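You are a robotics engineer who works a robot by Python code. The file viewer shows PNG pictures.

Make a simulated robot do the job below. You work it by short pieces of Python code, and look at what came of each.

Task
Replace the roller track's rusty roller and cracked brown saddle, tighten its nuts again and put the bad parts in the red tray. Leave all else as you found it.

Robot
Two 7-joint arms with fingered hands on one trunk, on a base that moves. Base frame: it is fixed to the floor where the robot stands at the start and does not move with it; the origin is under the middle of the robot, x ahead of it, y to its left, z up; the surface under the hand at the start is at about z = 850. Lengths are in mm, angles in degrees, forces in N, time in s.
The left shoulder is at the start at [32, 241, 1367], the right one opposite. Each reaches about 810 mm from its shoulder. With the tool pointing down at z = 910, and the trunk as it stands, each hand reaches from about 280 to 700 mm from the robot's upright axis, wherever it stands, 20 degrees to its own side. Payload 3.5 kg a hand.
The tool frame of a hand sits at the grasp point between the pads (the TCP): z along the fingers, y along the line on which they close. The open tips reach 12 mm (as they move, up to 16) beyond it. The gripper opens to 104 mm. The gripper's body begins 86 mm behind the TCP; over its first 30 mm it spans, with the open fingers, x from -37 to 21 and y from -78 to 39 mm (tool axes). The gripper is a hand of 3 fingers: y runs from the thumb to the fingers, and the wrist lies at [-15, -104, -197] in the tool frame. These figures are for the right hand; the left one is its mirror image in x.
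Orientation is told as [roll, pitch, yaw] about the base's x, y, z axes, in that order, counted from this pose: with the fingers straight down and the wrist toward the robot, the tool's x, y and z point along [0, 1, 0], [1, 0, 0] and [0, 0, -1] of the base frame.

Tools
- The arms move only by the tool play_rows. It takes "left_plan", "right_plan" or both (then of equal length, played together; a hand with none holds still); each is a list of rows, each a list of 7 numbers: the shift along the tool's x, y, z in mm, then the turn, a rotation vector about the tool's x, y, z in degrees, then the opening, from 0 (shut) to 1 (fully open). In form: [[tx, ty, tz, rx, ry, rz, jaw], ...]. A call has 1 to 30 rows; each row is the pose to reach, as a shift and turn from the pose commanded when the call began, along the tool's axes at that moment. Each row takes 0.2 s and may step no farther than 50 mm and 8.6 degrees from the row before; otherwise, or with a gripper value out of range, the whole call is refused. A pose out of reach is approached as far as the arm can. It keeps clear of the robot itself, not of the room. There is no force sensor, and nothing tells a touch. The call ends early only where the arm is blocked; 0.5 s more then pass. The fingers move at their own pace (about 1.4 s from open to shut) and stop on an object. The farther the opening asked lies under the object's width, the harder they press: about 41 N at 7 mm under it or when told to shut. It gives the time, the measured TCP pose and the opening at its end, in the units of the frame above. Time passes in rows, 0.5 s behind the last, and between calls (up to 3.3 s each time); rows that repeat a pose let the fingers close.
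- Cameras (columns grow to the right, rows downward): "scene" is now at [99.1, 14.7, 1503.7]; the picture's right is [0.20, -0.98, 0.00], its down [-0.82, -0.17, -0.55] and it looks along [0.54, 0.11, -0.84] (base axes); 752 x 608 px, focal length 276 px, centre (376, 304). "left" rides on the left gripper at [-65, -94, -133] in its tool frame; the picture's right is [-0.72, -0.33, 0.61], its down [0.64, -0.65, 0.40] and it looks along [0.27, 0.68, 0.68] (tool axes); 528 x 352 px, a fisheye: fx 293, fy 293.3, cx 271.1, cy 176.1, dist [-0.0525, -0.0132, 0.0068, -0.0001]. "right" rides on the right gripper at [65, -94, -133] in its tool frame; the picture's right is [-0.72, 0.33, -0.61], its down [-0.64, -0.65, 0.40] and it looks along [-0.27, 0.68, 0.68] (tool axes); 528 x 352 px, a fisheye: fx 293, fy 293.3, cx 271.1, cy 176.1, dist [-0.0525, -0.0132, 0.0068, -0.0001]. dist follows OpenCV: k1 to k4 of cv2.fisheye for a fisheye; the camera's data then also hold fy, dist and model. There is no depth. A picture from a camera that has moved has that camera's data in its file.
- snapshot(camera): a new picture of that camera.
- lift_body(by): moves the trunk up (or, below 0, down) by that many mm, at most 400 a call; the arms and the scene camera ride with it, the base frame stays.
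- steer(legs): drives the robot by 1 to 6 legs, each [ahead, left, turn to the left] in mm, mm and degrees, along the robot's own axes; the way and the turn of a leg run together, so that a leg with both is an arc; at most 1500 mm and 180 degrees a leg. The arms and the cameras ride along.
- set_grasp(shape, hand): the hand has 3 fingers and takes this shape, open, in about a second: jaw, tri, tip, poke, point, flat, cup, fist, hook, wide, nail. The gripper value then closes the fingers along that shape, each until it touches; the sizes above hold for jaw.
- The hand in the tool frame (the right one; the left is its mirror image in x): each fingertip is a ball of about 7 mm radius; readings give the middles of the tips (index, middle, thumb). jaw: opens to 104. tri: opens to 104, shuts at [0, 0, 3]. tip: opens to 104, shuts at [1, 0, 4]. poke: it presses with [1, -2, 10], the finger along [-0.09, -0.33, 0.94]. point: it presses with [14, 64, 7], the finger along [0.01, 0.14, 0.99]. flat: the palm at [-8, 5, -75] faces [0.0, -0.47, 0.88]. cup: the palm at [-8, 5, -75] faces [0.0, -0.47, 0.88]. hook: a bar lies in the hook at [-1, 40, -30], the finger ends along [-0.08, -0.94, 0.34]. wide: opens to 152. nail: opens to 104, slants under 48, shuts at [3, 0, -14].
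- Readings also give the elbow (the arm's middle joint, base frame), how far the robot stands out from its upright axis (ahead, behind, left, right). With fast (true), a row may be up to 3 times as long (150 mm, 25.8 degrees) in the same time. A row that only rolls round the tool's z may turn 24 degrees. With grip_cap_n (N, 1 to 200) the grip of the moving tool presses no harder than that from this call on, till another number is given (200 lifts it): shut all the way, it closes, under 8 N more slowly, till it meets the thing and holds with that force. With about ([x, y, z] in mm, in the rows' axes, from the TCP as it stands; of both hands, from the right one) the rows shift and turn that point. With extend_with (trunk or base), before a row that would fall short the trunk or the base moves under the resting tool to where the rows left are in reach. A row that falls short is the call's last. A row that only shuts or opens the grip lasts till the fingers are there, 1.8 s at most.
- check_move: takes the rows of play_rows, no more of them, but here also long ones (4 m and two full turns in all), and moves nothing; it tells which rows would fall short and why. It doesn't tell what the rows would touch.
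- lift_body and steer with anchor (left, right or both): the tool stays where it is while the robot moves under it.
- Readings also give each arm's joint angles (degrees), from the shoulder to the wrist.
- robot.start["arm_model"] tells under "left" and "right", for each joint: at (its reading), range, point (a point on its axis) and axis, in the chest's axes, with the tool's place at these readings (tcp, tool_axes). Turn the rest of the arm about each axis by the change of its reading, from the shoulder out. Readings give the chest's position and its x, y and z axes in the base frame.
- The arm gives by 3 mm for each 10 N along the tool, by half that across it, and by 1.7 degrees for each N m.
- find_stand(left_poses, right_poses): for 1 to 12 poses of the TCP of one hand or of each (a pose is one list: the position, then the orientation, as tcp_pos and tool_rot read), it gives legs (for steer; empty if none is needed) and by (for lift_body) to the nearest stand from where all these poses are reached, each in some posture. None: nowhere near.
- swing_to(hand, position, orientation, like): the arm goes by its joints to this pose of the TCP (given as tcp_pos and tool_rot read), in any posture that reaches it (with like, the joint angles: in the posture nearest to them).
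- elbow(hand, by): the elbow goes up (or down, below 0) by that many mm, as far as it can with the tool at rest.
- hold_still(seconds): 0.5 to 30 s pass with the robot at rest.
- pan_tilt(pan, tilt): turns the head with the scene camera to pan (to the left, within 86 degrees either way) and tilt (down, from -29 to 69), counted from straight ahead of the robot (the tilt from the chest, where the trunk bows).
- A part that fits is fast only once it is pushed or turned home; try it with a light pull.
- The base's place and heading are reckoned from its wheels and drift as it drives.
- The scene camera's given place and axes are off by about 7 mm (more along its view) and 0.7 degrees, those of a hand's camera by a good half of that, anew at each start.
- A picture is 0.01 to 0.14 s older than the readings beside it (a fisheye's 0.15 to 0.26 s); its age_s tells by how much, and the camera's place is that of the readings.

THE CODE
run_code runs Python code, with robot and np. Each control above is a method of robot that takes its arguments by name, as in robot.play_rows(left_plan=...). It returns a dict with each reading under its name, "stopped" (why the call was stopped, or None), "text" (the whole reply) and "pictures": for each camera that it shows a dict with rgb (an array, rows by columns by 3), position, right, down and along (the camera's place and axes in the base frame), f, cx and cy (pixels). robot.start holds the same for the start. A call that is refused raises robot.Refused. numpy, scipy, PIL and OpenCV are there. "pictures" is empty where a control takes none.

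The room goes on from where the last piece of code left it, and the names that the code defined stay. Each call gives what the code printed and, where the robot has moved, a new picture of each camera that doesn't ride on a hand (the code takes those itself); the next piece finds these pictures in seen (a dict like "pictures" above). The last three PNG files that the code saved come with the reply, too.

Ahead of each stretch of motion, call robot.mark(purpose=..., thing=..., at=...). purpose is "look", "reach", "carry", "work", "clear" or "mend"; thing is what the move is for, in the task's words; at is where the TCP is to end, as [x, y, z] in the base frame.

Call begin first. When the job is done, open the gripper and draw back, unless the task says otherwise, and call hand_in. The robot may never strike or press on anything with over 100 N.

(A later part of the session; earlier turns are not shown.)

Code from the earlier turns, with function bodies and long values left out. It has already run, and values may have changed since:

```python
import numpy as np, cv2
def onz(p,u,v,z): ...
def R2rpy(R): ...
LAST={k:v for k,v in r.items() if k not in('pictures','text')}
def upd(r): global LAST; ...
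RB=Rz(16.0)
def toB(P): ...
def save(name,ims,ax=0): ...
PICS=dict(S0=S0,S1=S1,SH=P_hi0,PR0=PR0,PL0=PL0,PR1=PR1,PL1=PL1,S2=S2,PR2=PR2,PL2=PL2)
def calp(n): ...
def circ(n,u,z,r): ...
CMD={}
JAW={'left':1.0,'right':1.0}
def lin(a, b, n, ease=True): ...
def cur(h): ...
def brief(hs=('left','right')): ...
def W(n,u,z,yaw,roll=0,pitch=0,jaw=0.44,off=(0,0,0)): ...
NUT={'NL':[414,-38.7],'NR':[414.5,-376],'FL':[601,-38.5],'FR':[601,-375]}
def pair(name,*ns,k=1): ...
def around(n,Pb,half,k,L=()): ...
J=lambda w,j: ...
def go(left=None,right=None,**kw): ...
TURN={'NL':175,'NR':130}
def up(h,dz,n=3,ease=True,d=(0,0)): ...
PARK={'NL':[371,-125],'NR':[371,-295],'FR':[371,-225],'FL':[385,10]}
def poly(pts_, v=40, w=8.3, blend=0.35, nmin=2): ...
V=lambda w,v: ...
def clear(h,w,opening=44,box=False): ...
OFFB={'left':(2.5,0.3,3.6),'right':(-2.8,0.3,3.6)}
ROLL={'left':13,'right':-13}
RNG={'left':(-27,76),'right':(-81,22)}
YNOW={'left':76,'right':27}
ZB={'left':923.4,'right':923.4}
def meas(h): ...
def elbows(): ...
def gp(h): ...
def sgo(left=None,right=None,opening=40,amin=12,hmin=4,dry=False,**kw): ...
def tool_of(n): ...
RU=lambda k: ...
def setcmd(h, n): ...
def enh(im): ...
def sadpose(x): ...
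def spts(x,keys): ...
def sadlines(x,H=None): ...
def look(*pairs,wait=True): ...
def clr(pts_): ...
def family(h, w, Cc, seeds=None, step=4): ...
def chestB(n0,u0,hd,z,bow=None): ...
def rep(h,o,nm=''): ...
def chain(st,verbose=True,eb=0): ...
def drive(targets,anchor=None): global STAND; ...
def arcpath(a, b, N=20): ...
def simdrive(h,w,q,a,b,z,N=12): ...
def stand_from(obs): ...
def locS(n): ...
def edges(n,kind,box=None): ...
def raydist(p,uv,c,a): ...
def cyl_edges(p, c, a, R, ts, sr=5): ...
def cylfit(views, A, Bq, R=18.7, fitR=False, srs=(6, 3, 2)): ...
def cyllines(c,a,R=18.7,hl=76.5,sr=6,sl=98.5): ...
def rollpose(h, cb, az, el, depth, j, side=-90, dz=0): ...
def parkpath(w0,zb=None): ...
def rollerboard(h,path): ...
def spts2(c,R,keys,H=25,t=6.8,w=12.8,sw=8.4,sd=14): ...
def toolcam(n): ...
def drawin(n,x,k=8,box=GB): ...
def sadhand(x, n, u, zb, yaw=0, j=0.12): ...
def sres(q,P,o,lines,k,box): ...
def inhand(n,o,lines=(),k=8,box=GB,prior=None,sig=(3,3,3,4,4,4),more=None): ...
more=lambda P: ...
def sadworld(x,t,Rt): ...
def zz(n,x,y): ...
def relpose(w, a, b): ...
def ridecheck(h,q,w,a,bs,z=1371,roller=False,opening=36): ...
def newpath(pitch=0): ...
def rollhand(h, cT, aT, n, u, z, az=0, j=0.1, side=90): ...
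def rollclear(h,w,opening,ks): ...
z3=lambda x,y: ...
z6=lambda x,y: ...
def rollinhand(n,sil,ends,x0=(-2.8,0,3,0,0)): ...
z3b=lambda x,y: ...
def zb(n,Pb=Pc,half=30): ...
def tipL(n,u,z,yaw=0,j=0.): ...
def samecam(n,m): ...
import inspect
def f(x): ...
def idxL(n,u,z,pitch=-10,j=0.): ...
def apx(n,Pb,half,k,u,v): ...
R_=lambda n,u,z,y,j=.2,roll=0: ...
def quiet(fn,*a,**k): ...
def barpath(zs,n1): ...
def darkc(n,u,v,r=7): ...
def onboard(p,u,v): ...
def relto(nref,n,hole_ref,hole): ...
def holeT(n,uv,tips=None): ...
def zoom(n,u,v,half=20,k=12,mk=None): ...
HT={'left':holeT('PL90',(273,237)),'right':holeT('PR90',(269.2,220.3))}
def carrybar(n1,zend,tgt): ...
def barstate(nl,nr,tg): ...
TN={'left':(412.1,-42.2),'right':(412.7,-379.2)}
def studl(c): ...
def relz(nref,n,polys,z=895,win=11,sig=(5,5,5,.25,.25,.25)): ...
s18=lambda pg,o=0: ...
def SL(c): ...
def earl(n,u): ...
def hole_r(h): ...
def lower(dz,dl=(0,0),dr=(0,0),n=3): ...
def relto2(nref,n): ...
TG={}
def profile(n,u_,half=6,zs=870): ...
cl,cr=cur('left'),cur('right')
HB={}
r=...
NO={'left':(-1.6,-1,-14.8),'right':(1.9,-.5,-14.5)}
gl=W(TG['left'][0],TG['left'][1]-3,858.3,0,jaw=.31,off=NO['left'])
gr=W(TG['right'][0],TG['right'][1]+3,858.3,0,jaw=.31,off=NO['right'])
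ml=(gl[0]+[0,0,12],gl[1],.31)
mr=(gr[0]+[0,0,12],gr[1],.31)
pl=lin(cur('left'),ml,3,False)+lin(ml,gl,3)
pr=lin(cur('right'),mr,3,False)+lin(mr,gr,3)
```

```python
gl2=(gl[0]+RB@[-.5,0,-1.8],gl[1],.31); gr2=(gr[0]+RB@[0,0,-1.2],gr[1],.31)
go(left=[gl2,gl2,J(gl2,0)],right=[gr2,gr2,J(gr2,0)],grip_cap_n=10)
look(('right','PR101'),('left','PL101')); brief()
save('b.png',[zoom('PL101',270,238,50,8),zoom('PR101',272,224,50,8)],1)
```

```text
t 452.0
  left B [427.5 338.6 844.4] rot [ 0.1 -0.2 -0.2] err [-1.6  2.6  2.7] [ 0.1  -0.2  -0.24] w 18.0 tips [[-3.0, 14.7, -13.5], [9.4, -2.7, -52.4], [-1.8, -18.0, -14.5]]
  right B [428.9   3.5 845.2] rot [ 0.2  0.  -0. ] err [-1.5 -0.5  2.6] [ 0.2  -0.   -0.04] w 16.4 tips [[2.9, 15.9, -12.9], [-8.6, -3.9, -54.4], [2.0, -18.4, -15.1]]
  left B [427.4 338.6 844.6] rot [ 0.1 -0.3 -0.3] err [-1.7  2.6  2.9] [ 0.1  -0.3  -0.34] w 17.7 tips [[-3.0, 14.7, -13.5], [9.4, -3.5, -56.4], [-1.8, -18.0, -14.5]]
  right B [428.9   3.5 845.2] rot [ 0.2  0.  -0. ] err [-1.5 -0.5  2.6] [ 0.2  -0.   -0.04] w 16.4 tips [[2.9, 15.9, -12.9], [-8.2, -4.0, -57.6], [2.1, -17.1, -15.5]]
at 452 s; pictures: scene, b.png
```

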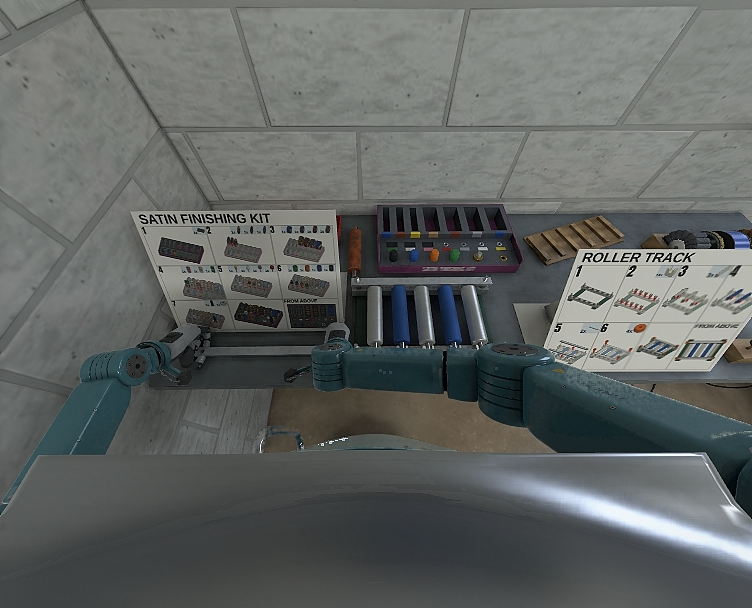

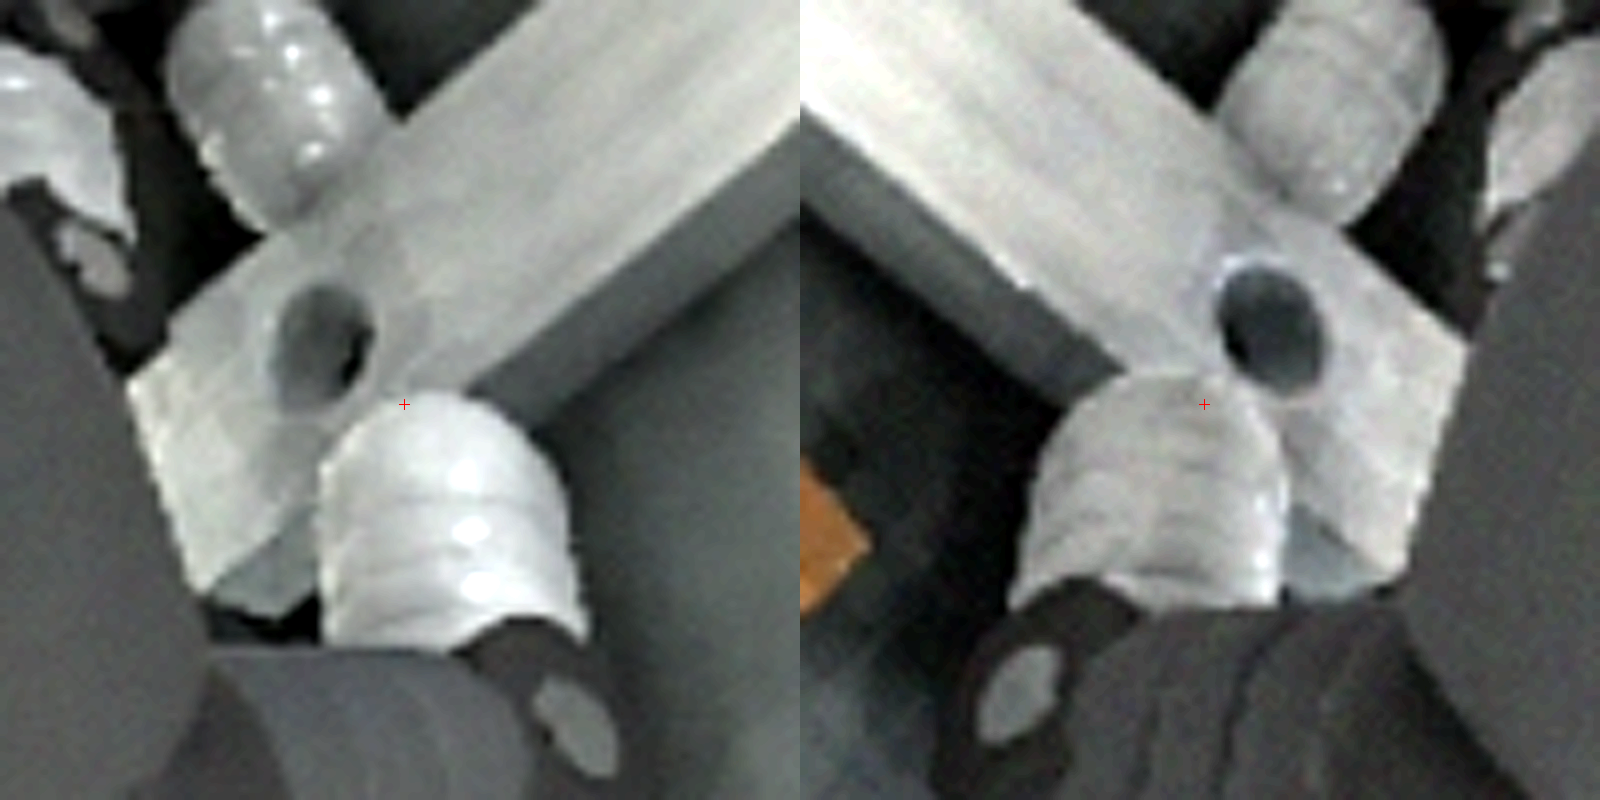

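```python
robot.mark(purpose='carry',thing='near keeper bar',at=W(412.7,-376,907.6,0,off=NO['right'])[0].tolist())
go(left=up('left',26,4,False),right=up('right',26,4,False))
look(('right','PR102'),('left','PL102')); brief()
save('b.png',[zoom('PL102',270,238,50,8),zoom('PR102',272,224,50,8)],1)
pair('a.png','PL102','PR102',k=1.8)
for s_ in ('101','102'): print(darkc('PL'+s_,260,231,8),darkc('PR'+s_,280,215,8))
```

```text
t 453.7
  left B [428.9 336.5 866.3] rot [ 0.1 -0.1 -0.2] err [-0.2  0.5 -1.4] [ 0.1  -0.1  -0.24] w 16.7 tips [[-3.3, 15.0, -13.1], [9.2, -3.4, -58.5], [-2.4, -16.7, -15.3]]
  right B [429.9   3.5 869.3] rot [ 0.2  0.1 -0. ] err [-0.6 -0.5  0.7] [ 0.2   0.1  -0.04] w 16.3 tips [[2.9, 15.9, -12.9], [-8.7, -2.4, -58.5], [2.1, -17.1, -15.5]]
  left B [429.3 336.5 866.3] rot [ 0.1 -0.1 -0.2] err [ 0.2  0.5 -1.4] [ 0.1  -0.1  -0.24] w 16.7 tips [[-3.3, 15.0, -13.1], [9.2, -3.4, -58.5], [-2.4, -16.7, -15.3]]
  right B [430.1   3.6 869.3] rot [ 0.2  0.1 -0. ] err [-0.4 -0.4  0.7] [ 0.2   0.1  -0.04] w 16.3 tips [[2.9, 15.9, -12.9], [-8.7, -2.4, -58.5], [2.1, -17.1, -15.5]]
[260.14016653 230.64680217] [280.36301626 214.78592786]
[260.05802543 230.28632989] [280.47593706 214.7865576 ]
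at 454 s; pictures: scene, b.png, a.png
```

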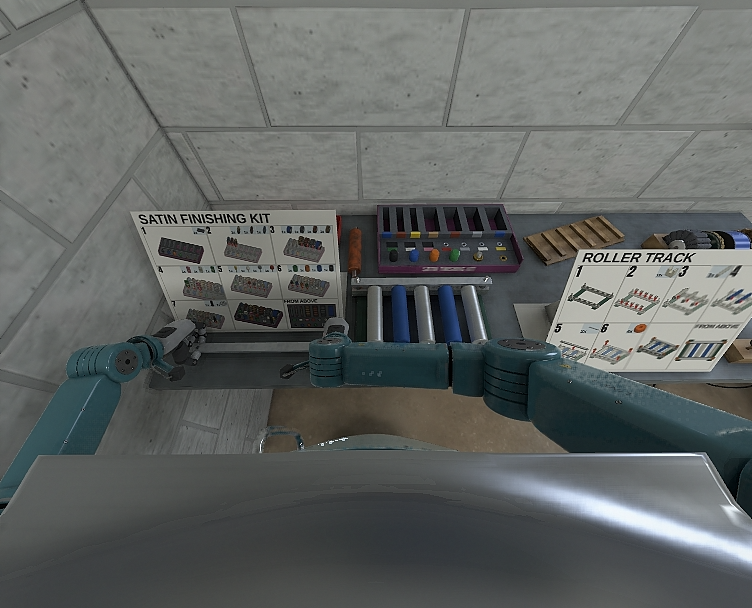

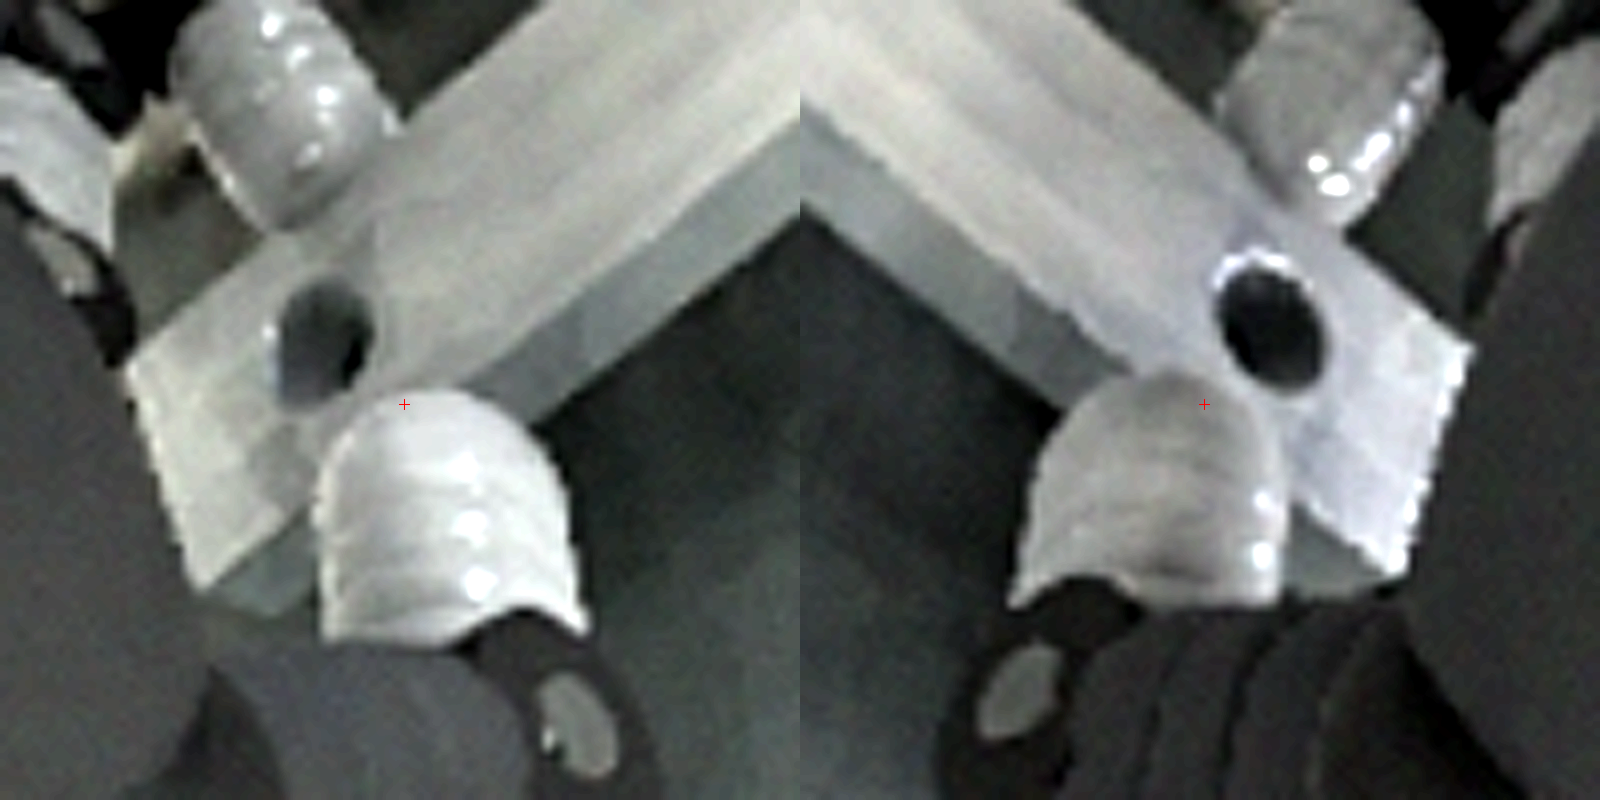

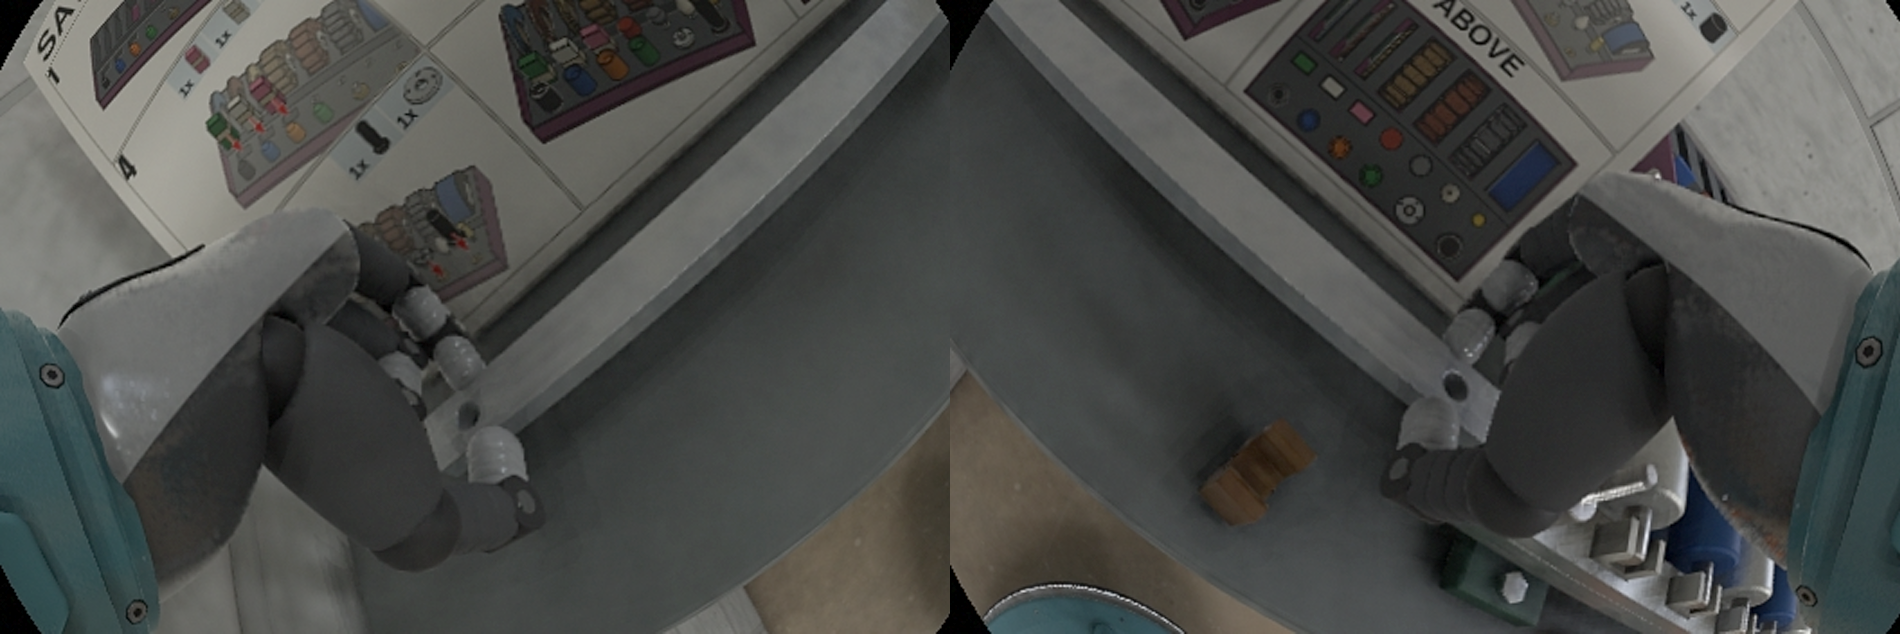

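```python
for h,n_,uv in (('left','PL102',(260.1,230.3)),('right','PR102',(280.5,214.8))):
    tp=np.array(LAST[h+'_fingertips']); HT[h]=holeT(n_,uv,[tp[0],tp[0],tp[2]]); print(h,HT[h].round(1),'cmd',toB(CMD[h][0]+CMD[h][1]@HT[h]).round(1),'read',hole_r(h).round(1))
    n0=n_.replace('102','101'); relto2('P'+n_[1]+'46',n0); t_,Rt_=tool_of(n0); print('   by bench plane',(Rt_.T@(onz(calp(n0),*darkc(n0,*uv,8),859.5)-t_)).round(1))
hc={h:toB(CMD[h][0]+CMD[h][1]@HT[h]) for h in CMD}; sep=hc['left'][1]-hc['right'][1]; print(sep)
tg={'left':(412.3,-210.9+sep/2-.3),'right':(413.2,-210.9-sep/2-.3)}
ps=[]
for h in ('left','right'):
    c=cur(h); d=np.array([*tg[h],943+(1 if h=='left' else -1)])-hc[h]; zt=d[2]+6
    way=[(0,0,zt-4,16),(d[0]*.3,-25,zt,24),(d[0],d[1]+25,zt,32),(d[0],d[1],d[2],14)]
    ps.append([c]+[(c[0]+RB@np.array(x[:3],float),c[1],c[2],x[3]) for x in way])
k_=[np.linalg.norm(ps[1][i+1][0]-ps[1][i][0])/np.linalg.norm(ps[0][i+1][0]-ps[0][i][0]) for i in range(4)]
pl=poly(ps[0]); pr=poly([ps[1][0]]+[V(w,w[3]*kk) for w,kk in zip(ps[1][1:],k_)]); print(len(pl),len(pr))
print([toB(w[0]+w[1]@HT['right']).round().tolist() for w in pr[:8]])
print([round(float(np.linalg.norm(a[0]+a[1]@HT['left']-b[0]-b[1]@HT['right'])),1) for a,b in zip(pl,pr)])
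sgo(left=pl,right=pr,opening=36,amin=25,dry=True)
```

```text
left [  0.1  -0.8 -15.9] cmd [428.3 336.1 883.6] read [428.5 336.6 882.2]
   by bench plane [ -0.8  -2.3 -17.4]
right [ -1.6  -0.6 -14. ] cmd [429.8   2.4 882.6] read [429.5   1.9 883.3]
   by bench plane [ -0.3  -2.6 -16.3]
333.69806718418056
19 19
[[430.0, 2.0, 889.0], [430.0, 2.0, 905.0], [430.0, 2.0, 919.0], [430.0, 2.0, 935.0], [428.0, -7.0, 945.0], [425.0, -33.0, 948.0], [423.0, -64.0, 948.0], [422.0, -92.0, 948.0]]
[333.7, 333.7, 333.7, 333.7, 333.7, 333.7, 333.7, 333.7, 333.7, 333.7, 333.7, 333.7, 333.7, 333.7, 333.7, 333.7, 333.7, 333.7, 333.7]
 arm left {'wallL': (61, 3), 'bench': (104, 0)} ik err 0.2 end elbow [  60.   90. 1080.] q [-11. -10. -30. 112. -30. -71.  25.]
  hand left rows 19 board 0 (22.7, [-7.0, 38.0, -18.0]) wall 51
 arm right {'bench': (105, 0)} ik err 0.2 end elbow [ 180. -595. 1268.] q [ 41.  69. -88. 122.   5. -53.  86.]
  hand right rows 19 board 0 (21.9, [7.0, 38.0, -18.0]) wall 367
  hands apart 164.0
at 454 s; pictures: none, as the robot has not moved
```

```python
sgo(left=pl,right=pr,opening=36,amin=25)
look(('right','PR103'),('left','PL103'))
print(darkc('PL103',260,231,8),darkc('PR103',280,215,8))
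Hs=barstate('PL103','PR103',TN)
EN=sum([earl(412.3,RU(k)) for k in range(5)],[])
rowL=[around('PL103',(*TN['left'],918),45,5,EN+SL(TN['left'])+[(circ(*Hs['left'],5),(255,0,0))]),around('PL103',(412,RU(0)-30,901),45,5,EN)]
rowR=[around('PR103',(*TN['right'],918),45,5,EN+SL(TN['right'])+[(circ(*Hs['right'],5),(255,0,0))]),around('PR103',(412,RU(4)+30,901),45,5,EN)]
save('b.png',rowL+rowR,1)
pair('a.png','PL103','PR103',k=1.8)
```

```text
arm left {'wallL': (61, 3), 'bench': (104, 0)} ik err 0.2 end elbow [  60.   90. 1080.] q [-11. -10. -30. 112. -30. -71.  25.]
  hand left rows 19 board 0 (22.7, [-7.0, 38.0, -18.0]) wall 51
 arm right {'bench': (105, 0)} ik err 0.2 end elbow [ 180. -595. 1268.] q [ 41.  69. -88. 122.   5. -53.  86.]
  hand right rows 19 board 0 (21.9, [7.0, 38.0, -18.0]) wall 367
  hands apart 164.0
t 458.5
  left B [412.9 -42.5 926.2] rot [ 0.1 -0.1 -0.2] err [-0.3  1.9 -1.9] [ 0.1  -0.1  -0.24] w 16.1 tips [[-3.3, 15.0, -13.1], [9.2, -3.4, -58.5], [-2.4, -16.7, -15.3]]
  right B [ 413.7 -377.3  929.5] rot [ 0.2  0.1 -0. ] err [-0.1 -0.9  1.5] [ 0.2   0.1  -0.04] w 15.7 tips [[2.9, 15.9, -12.9], [-8.7, -2.4, -58.5], [3.4, -17.5, -14.6]]
{'left': [132.0, 183.0, 1073.0], 'right': [181.0, -598.0, 1268.0]}
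[260.40510997 231.42736731] [280.28924833 214.58456794]
PL103 {'bL': 0.2, 'lb02': 0.1, 'pNL': 0.2} 
   true tool - reading [-0.5 -0.3 -0.1]  true - CMD [-0.5  1.7 -1.6] [ 0.12 -0.09 -0.16] ball [412.9 -40.2 922.9]
   hole [411.7 -42.6 942.4] to go [0.4 0.4]
PR103 {'kg': 0.1, 'bR': 0.5, 'pFL': 0.2, 'pNR': 0.3, 'pFR': 0.2} 
   true tool - reading [ 0.3  0.9 -1.2]  true - CMD [-0.3 -0.5  0.5] [ 0.07  0.1  -0.05] ball [ 413.8 -379.7  924.9]
   hole [ 412.9 -378.5  942.5] to go [-0.2 -0.7]
sep 335.9
at 459 s; pictures: scene, b.png, a.png
```

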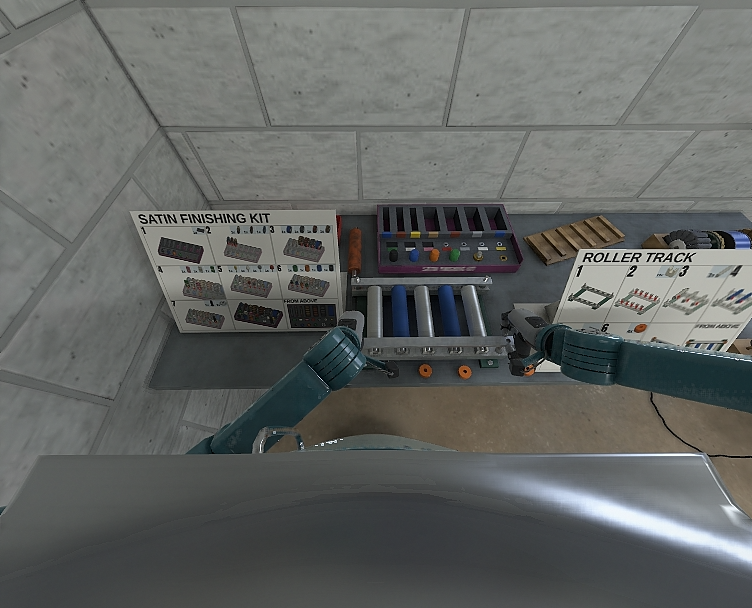

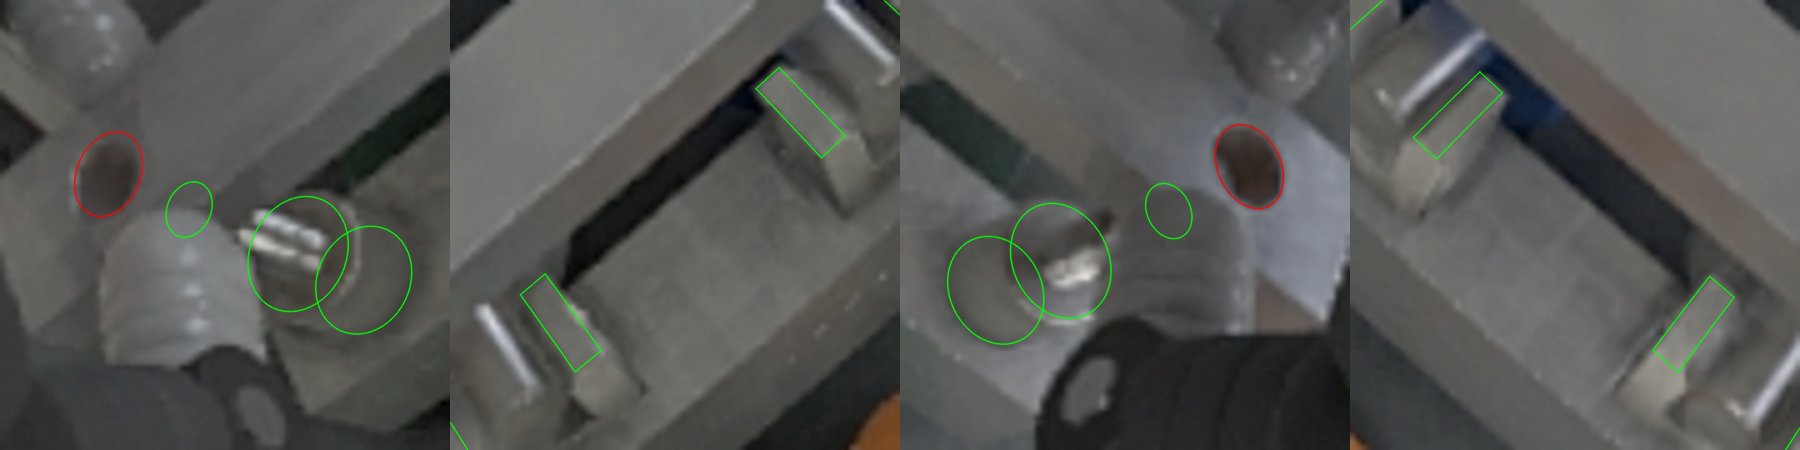

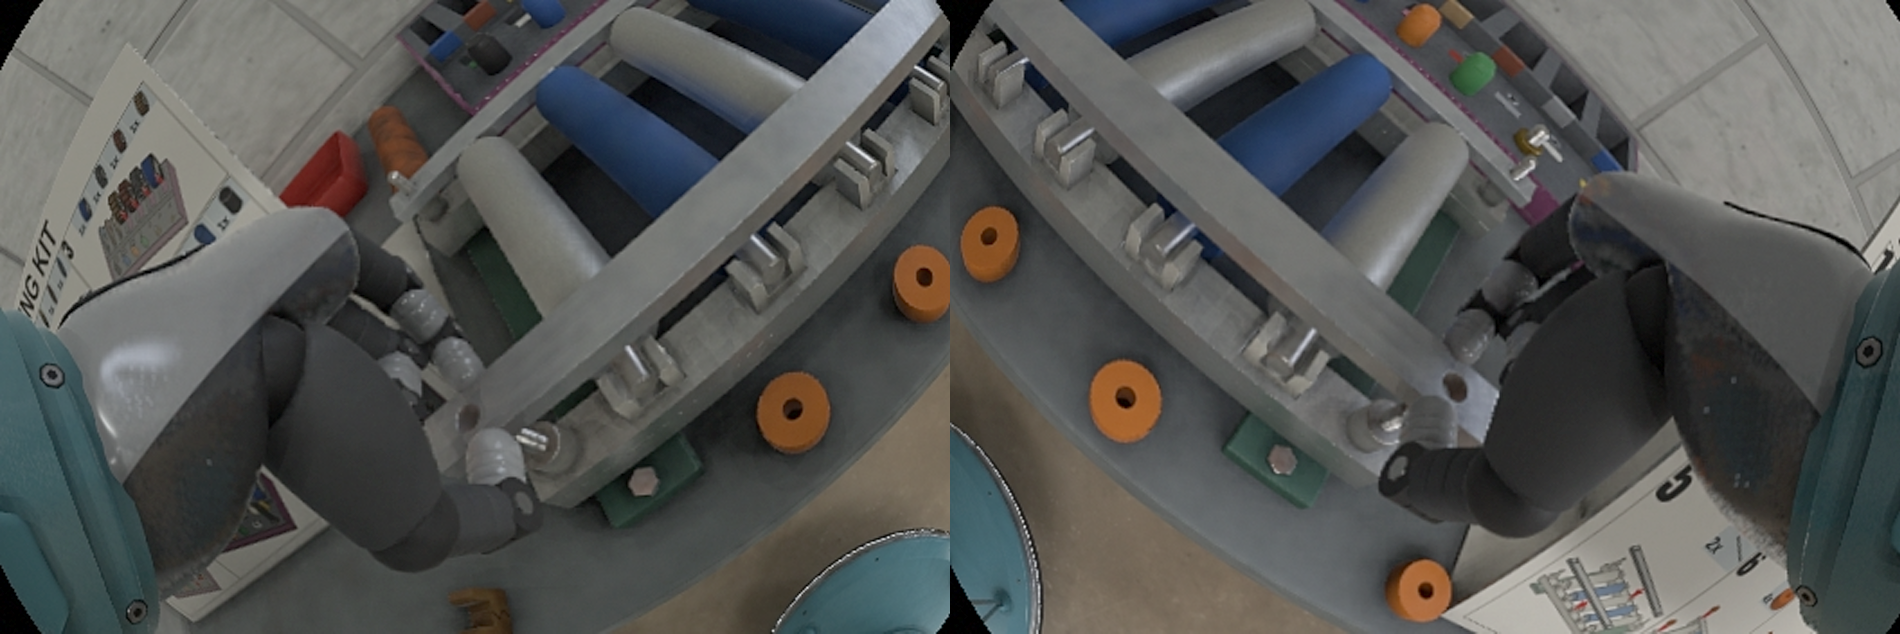

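```python
pl,pr=lower((-11.5,-11.5),(.8,.2),(-.6,-.5),n=3)
sgo(left=pl,right=pr,opening=36)
print(hole_r('left').round(1),hole_r('right').round(1))
look(('right','PR104'),('left','PL104'))
print(darkc('PL104',260,231,8),darkc('PR104',280,215,8))
save('a.png',[zoom('PL104',272,236,40,10,[(260.4,231.4)]),zoom('PR104',268,220,40,10,[(280.3,214.6)])],1)
```

```text
arm left {} ik err 0.0 end elbow [ 133.  184. 1072.] q [  5.   9. -49. 110. -20. -80.  50.]
  hand left rows 4 board 3 (61.7, [12.0, 38.0, -18.0]) wall 431
 arm right {} ik err 0.1 end elbow [ 182. -592. 1263.] q [ 40.  68. -89. 120.   3. -52.  87.]
  hand right rows 4 board 3 (56.7, [-21.0, 18.0, -98.0]) wall 464
  hands apart 165.0
t 460.0
  left B [413.9 -42.1 916.8] rot [ 0.1 -0.1 -0.2] err [-0.   2.1  0.2] [ 0.1  -0.1  -0.24] w 16.0 tips [[-3.3, 15.0, -13.1], [9.2, -3.4, -58.5], [-2.4, -16.7, -15.3]]
  right B [ 412.3 -376.6  917.2] rot [ 0.1  0.1 -0. ] err [-0.9  0.3  0.7] [ 0.1   0.1  -0.04] w 15.8 tips [[2.9, 15.9, -12.9], [-8.7, -2.4, -58.5], [3.4, -17.5, -14.6]]
{'left': [131.0, 184.0, 1075.0], 'right': [183.0, -593.0, 1262.0]}
[413.  -42.1 932.7] [ 411.8 -378.2  931.2]
[260.56307059 231.3566295 ] [279.87058271 214.48590226]
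at 461 s; pictures: scene, a.png
```

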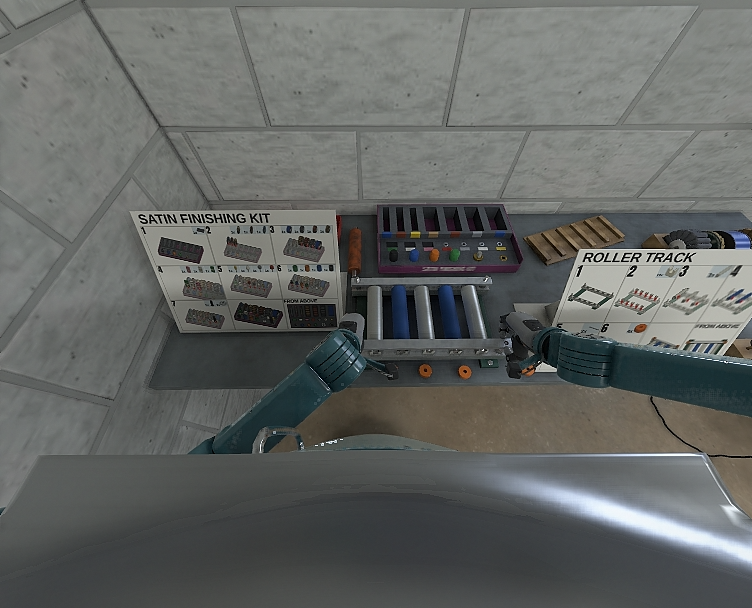

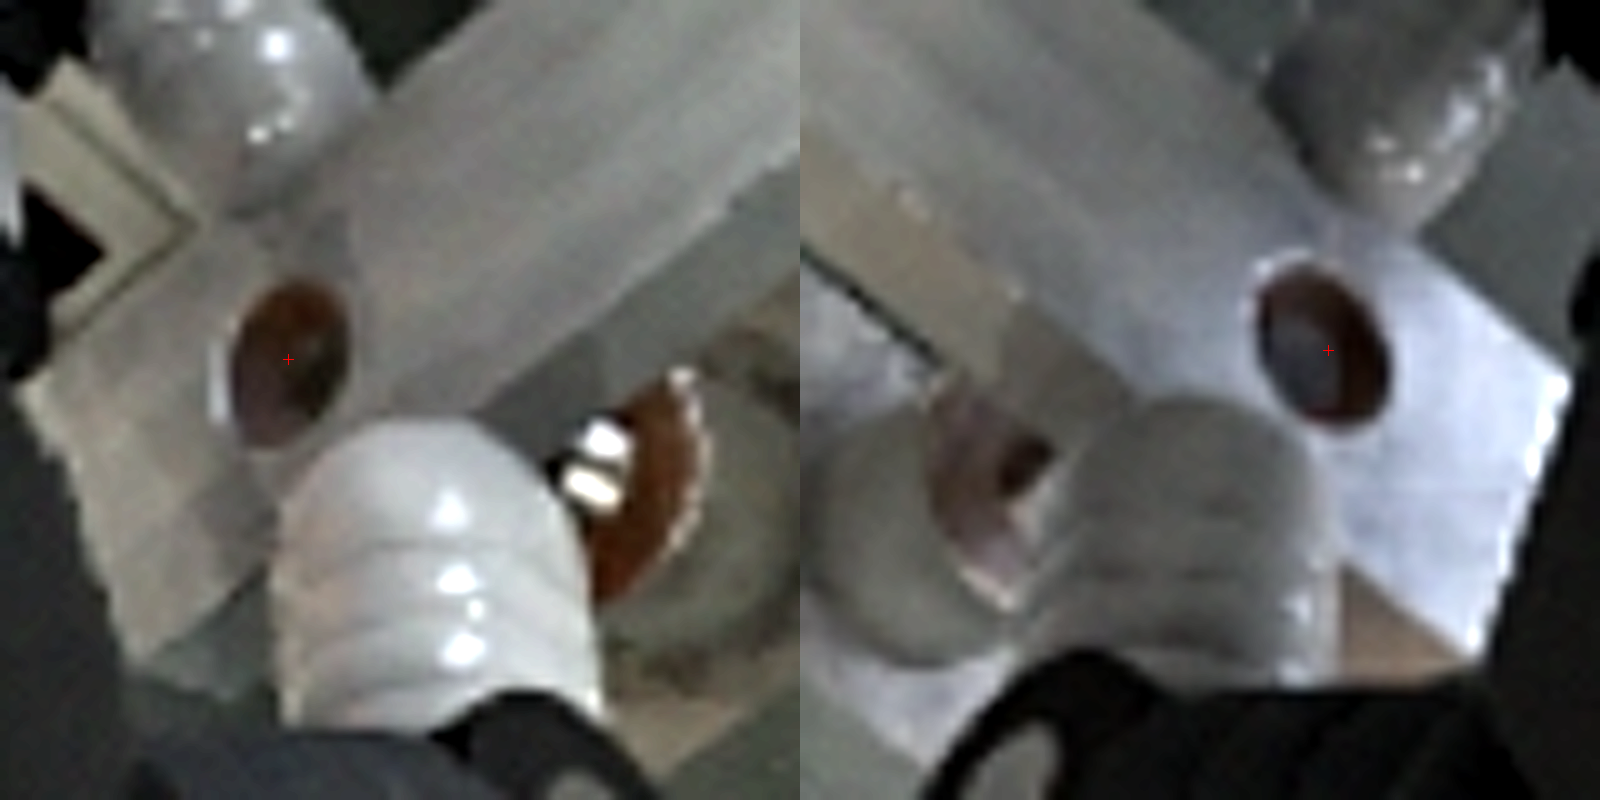

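```python
pl,pr=lower((-20.3,-19.3),(0,-.3),(.3,-.4),n=4)
sgo(left=pl,right=pr,opening=36)
print(hole_r('left').round(1),hole_r('right').round(1))
look(('right','PR105'),('left','PL105'))
pair('a.png','PL105','PR105',k=1.8)
save('b.png',[zoom('PL105',262,232,40,10,[(260.4,231.4)]),zoom('PR105',278,216,40,10,[(280.3,214.6)])],1)
print(RNG,YNOW,ZB,TURN,ROLL,PARK,NUT)
```

```text
arm left {} ik err 0.1 end elbow [ 130.  184. 1072.] q [  4.   9. -49. 106. -21. -77.  52.]
  hand left rows 5 board 4 (52.6, [12.0, 38.0, -18.0]) wall 432
 arm right {} ik err 0.1 end elbow [ 184. -587. 1252.] q [ 38.  66. -89. 116.   1. -50.  89.]
  hand right rows 5 board 4 (53.8, [-21.0, 18.0, -98.0]) wall 464
  hands apart 165.0
t 461.8
  left B [414.9 -43.8 896.5] rot [ 0.1 -0.2 -0.2] err [1.  0.7 0.2] [ 0.1  -0.2  -0.24] w 16.0 tips [[-3.3, 15.0, -13.1], [9.2, -3.4, -58.5], [-1.5, -17.7, -15.3]]
  right B [ 412.8 -377.9  898. ] rot [ 0.2  0.1 -0.1] err [-0.7 -0.6  0.8] [ 0.2   0.1  -0.14] w 15.8 tips [[2.9, 15.9, -12.9], [-8.7, -2.4, -58.5], [3.4, -17.5, -14.6]]
{'left': [127.0, 183.0, 1071.0], 'right': [184.0, -588.0, 1253.0]}
[414.  -43.7 912.4] [ 412.2 -379.6  912. ]
{'left': (-27, 76), 'right': (-81, 22)} {'left': 76, 'right': 22} {'left': 928.8199999999993, 'right': 928.8199999999993} {'NL': 1175, 'NR': 910, 'FL': 1545, 'FR': 1545} {'left': 13, 'right': -13} {'NL': [373.8, -125], 'NR': [368.5, -296.6], 'FR': [374.2, -447.3], 'FL': [372.7, -204.4]} {'NL': [412.16119274154596, -42.36177144803759], 'NR': [412.471360788826, -379.2556521933818], 'FL': [598.7771701344169, -42.11924336906374], 'FR': [599.209361944649, -378.45452618396376]}
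at 462 s; pictures: scene, a.png, b.png
```

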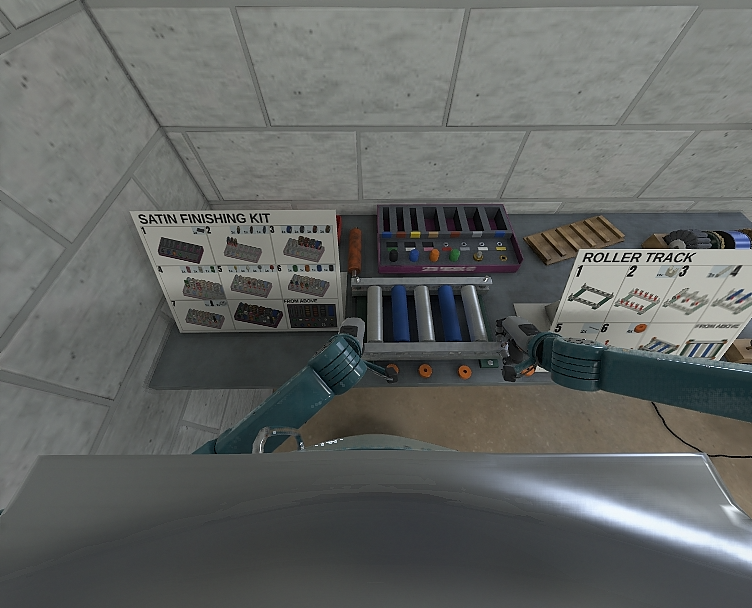

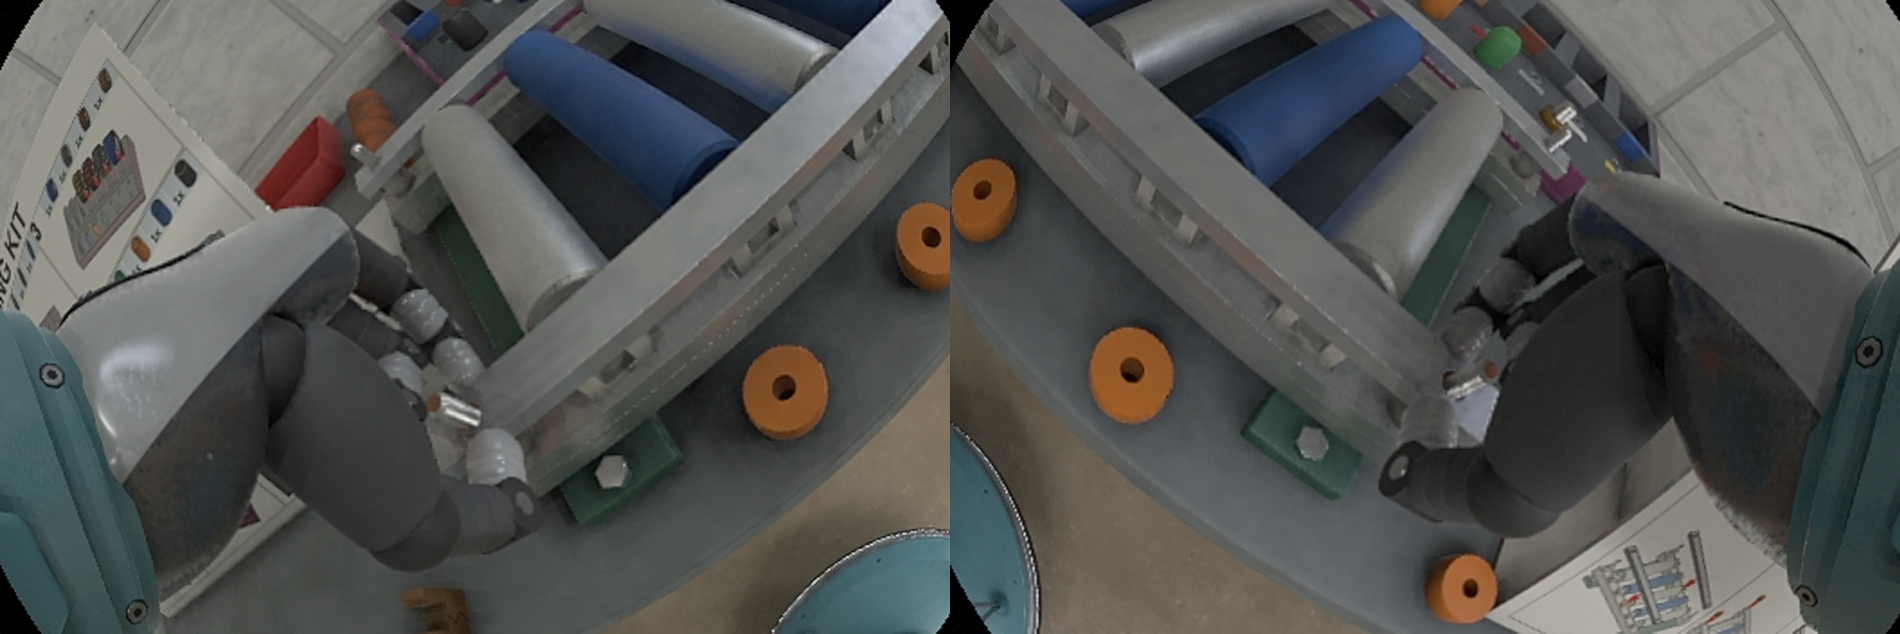

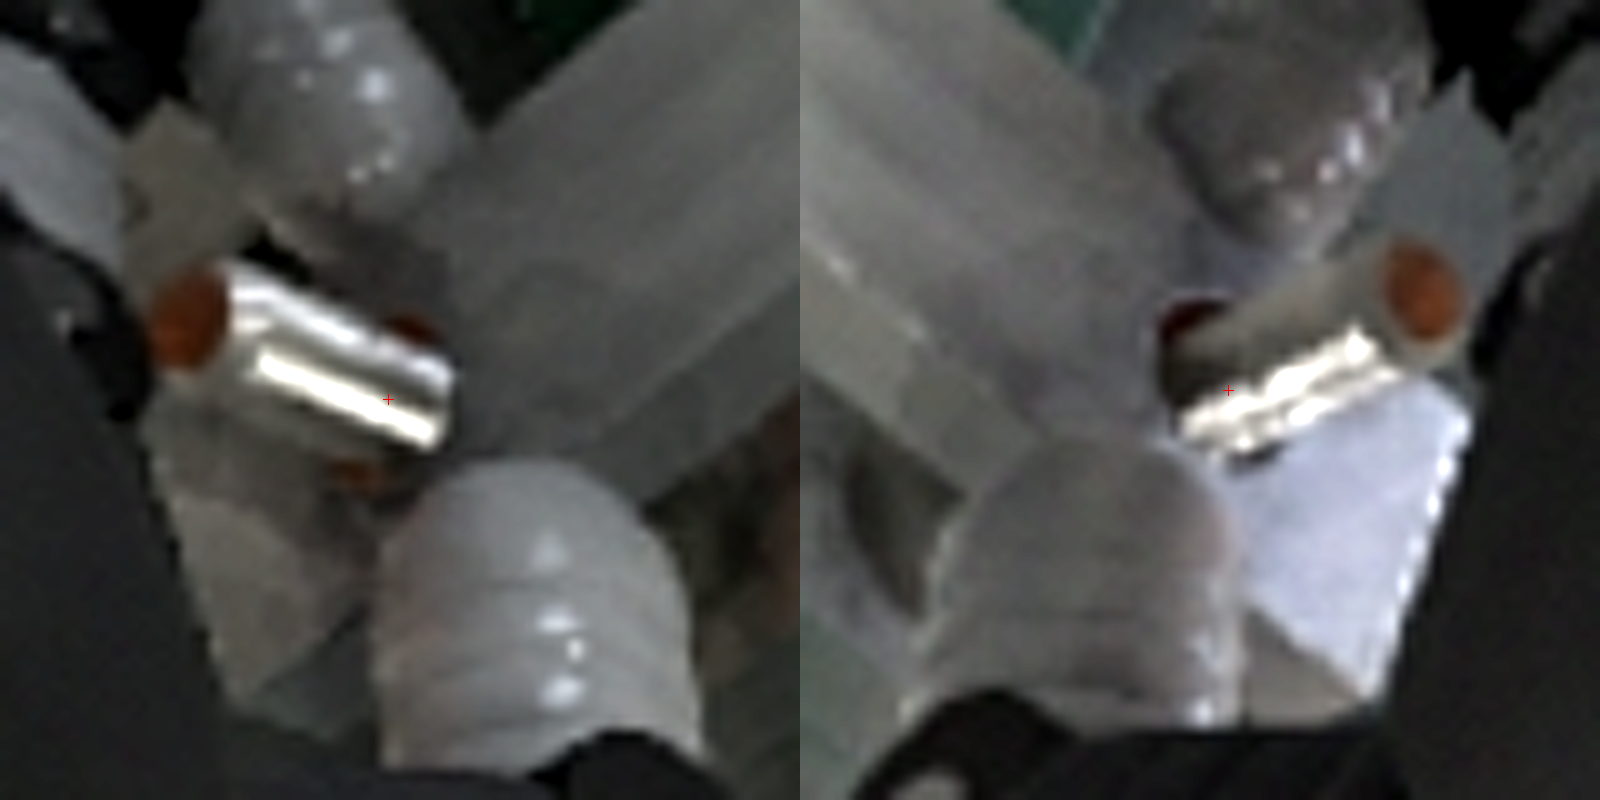

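```python
for k_,p_ in PICS.items():
    if k_[0]=='P' and 'tool' in p_ and k_[2:].isdigit() and 8<=int(k_[2:])<=41:
        t_,Rt_=tool_of(k_); h=p_['cam']; st=p_['state']
        print(k_,p_['stand'],toB(t_+Rt_@OFFB[h]).round(1),R2rpy(RB.T@Rt_).round(0),st if not isinstance(st,dict) else '')
print(PICS['PL30']['state'])
```

```text
PL8 1 [411.7 -42.  924.5] [   0.   -0. -140.] 
PR8 1 [ 414.9 -377.7  924.8] [ -0.  -0. -65.] 
PL9 1 [413.2 -43.9 924.8] [-0. -0. 60.] 
PR9 1 [ 413.4 -379.9  925.9] [-0.  0. 90.] 
PL10 1 [412.8 -42.2 927.1] [-0.  0. 60.] 
PR10 1 [ 414.4 -379.7  926.6] [-0. -0. 90.] 
PL11 1 [412.7 -41.8 926. ] [-0.  0. 60.] 
PR11 1 [ 412.7 -379.1  928. ] [-0.  0. 90.] 
PL12 1 [411.6 -41.3 927.5] [-0.  0. 60.] 
PR12 1 [ 413.  -379.9  928.1] [-0.  0. 90.] 
PL13 1 [411.6 -42.  927.4] [ 0. -0. 60.] 
PR13 1 [ 413.6 -378.4  927.1] [ 0.  0. 89.] 
PL14 1 [400.1  -6.4 979.9] [ -0.   8. -45.] 
PR14 1 [ 400.8 -414.6  979.7] [-0.  8. 45.] 
PL15 1 [398.4  -5.9 931.3] [ -0.   8. -45.] 
PR15 1 [ 399.5 -416.2  931.9] [-0.  8. 45.] 
PL16 1 [380.   35.2 934.5] [  0.   8. -45.] 
PR16 1 [ 379.9 -456.4  935.5] [-0.  8. 45.] 
PL17 1 [378.6  31.2 930.2] [  0.   8. -45.] 
PR17 1 [ 378.3 -453.5  929.6] [-0.  8. 45.] 
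PL18 1 [378.8  39.3 930.5] [ -0.   8. -45.] 
PR18 1 [ 381.1 -463.6  930.5] [-0.  8. 45.] 
PL19 1 [412.5 -41.7 928.7] [  0.   0. -50.] 
PR19 1 [ 411.8 -380.3  928. ] [-0. -0. -0.] 
PL20 1 [413.1 -43.5 933. ] [-0.  0. 50.] 
PR20 1 [ 413.7 -378.8  931.4] [-0.  0. 90.] 
PL21 1 [410.5 -42.  956.7] [-1. -0. 37.] 
PR21 1 [ 411.8 -379.8  958.2] [-0.  0. 90.] 
PL22 1 [ 370.  -125.7  863.2] [  0.  -0. -90.] 
PR22 1 [ 370.2 -296.   861.5] [-0.  0. 90.] 
PL23 1 [599.  -42.4 949.9] [ 13.  -0. -20.] 
PR23 1 [ 599.1 -379.6  950.8] [-13.  -0. -76.] 
PL24 1 [600.2 -41.1 922.7] [ 13.  -0. -27.] 
PR24 1 [ 600.7 -378.8  923.9] [-13.  -0. -76.] 
PL25 1 [598.9 -41.7 924.2] [13. -0. 76.] 
PR25 1 [ 596.6 -373.8  924.2] [-13.  -0.  27.] 
PL26 1 [598.9 -42.8 924.6] [13.  0. 76.] 
PR26 1 [ 599.4 -378.2  925.8] [-13.  -0.  22.] 
PL27 1 [598.  -43.1 928. ] [13.  0. 76.] 
PR27 1 [ 598.9 -379.   929.8] [-13.  -0.  22.] 
PL28 1 [598.3 -41.  930.3] [13.  0. 76.] 
PR28 1 [ 598.4 -378.4  929.7] [-13.  -0.  22.] 
PL29 1 [599.5 -42.1 931.5] [13.  0. 76.] 
PR29 1 [ 598. -378.  932.] [-14.  -0.  22.] 
PL30 1 [ 370.6 -204.5  861.6] [ 13.  -0. -90.] 
PR30 1 [ 374.3 -444.3  861.7] [-13.  -0.   0.] 
PL31 1 [411.4 -38.7 945. ] [ 0. -0. -0.] 
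PR31 1 [ 412.9 -383.1  944.9] [-0. -0.  0.] 
PL32 1 [410.6 -42.9 908. ] [ 0. -0. -0.] 
PR32 1 [ 412.6 -379.   906.9] [-0.  0.  0.] 
PL33 1 [410.9 -42.9 907.9] [ 0. -0. -0.] 
PR33 1 [ 412.9 -379.   906.9] [-0. -0.  0.] 
PL34 1 [410.8 -42.8 948.7] [-0. -0. -0.] 
PR34 1 [ 412.  -379.   949.5] [-0. -0.  0.] 
PL35 2 [410.9  79.6 948.8] [ 0. -0. -0.] 
PR35 2 [ 411.7 -257.4  949. ] [-0.  0.  0.] 
PL36 2 [428.  274.2 950.2] [-0. -0. -0.] 
PR36 2 [424.9 -58.7 949. ] [-1.  0.  0.] 
PL37 2 [428.2 275.  950. ] [-0. -0. -0.] 
PR37 2 [425.2 -58.9 949.1] [-1. -0.  0.] 
PR38 2 [429.8 -23.6 921.9] [ 5.  0. -0.] 
PL38 2 [428.2 274.8 950.1] [-0. -0. -0.] 
PL39 2 [427.6 273.3 949.5] [-0. -0. -0.] 
PR39 2 [428.6 -26.1 949.1] [ 0. -0. -0.] 
PL40 2 [429.9 341.  858.1] [-0. -0. -0.] 
PR40 2 [430.7  40.  858.5] [ 0. -0. -0.] 
PL41 2 [429.1 340.5 857.9] [-0. -0. -0.] 
PR41 2 [430.7  41.5 859.4] [ 0. -0. -0.] 
{'stopped': None, 'clock': 226.6, 'left_tcp_pos': [409.0, -95.0, 864.6], 'left_tool_rot': [12.9, -0.1, -74.0], 'left_width': 22.0, 'left_shape': 'jaw', 'left_fingertips': [[-4.9, 16.4, 4.7], [11.0, 18.5, 3.8], [0.1, -21.1, 2.7]], 'left_joint angles': [72.9, 23.8, -124.0, 110.1, 17.3, -30.3, 34.8], 'left_elbow': [310.5, 229.6, 1212.1], 'right_tcp_pos': [482.0, -320.6, 865.0], 'right_tool_rot': [-13.1, -0.2, 16.2], 'right_width': 22.2, 'right_shape': 'jaw', 'right_fingertips': [[6.1, 15.9, 4.1], [-10.7, 18.5, 3.7], [0.1, -18.5, 3.0]], 'right_joint angles': [54.4, 50.0, -111.9, 125.6, -1.1, -84.4, 96.0], 'right_elbow': [432.1, -564.2, 1183.3], 'trunk travel left (down, up)': [-420.0, 334.0], 'robot x, y, heading': [114.9, -182.1, 15.7], 'stands out': [371.0, 240.0, 410.0, 524.0], 'chest position': [134.5, -175.6, 1325.6], 'chest axes': [[0.9611, 0.2712, -0.0514], [-0.2716, 0.9624, -0.0001], [0.0495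, 0.014, 0.9987]], 'head pan, tilt': [0.1, 57.9], "left joints allow a turn about the tool's z of": [30.0, -140.0], "right joints allow a turn about the tool's z of": [70.0, -70.0]}
at 462 s; pictures: none, as the robot has not moved
```

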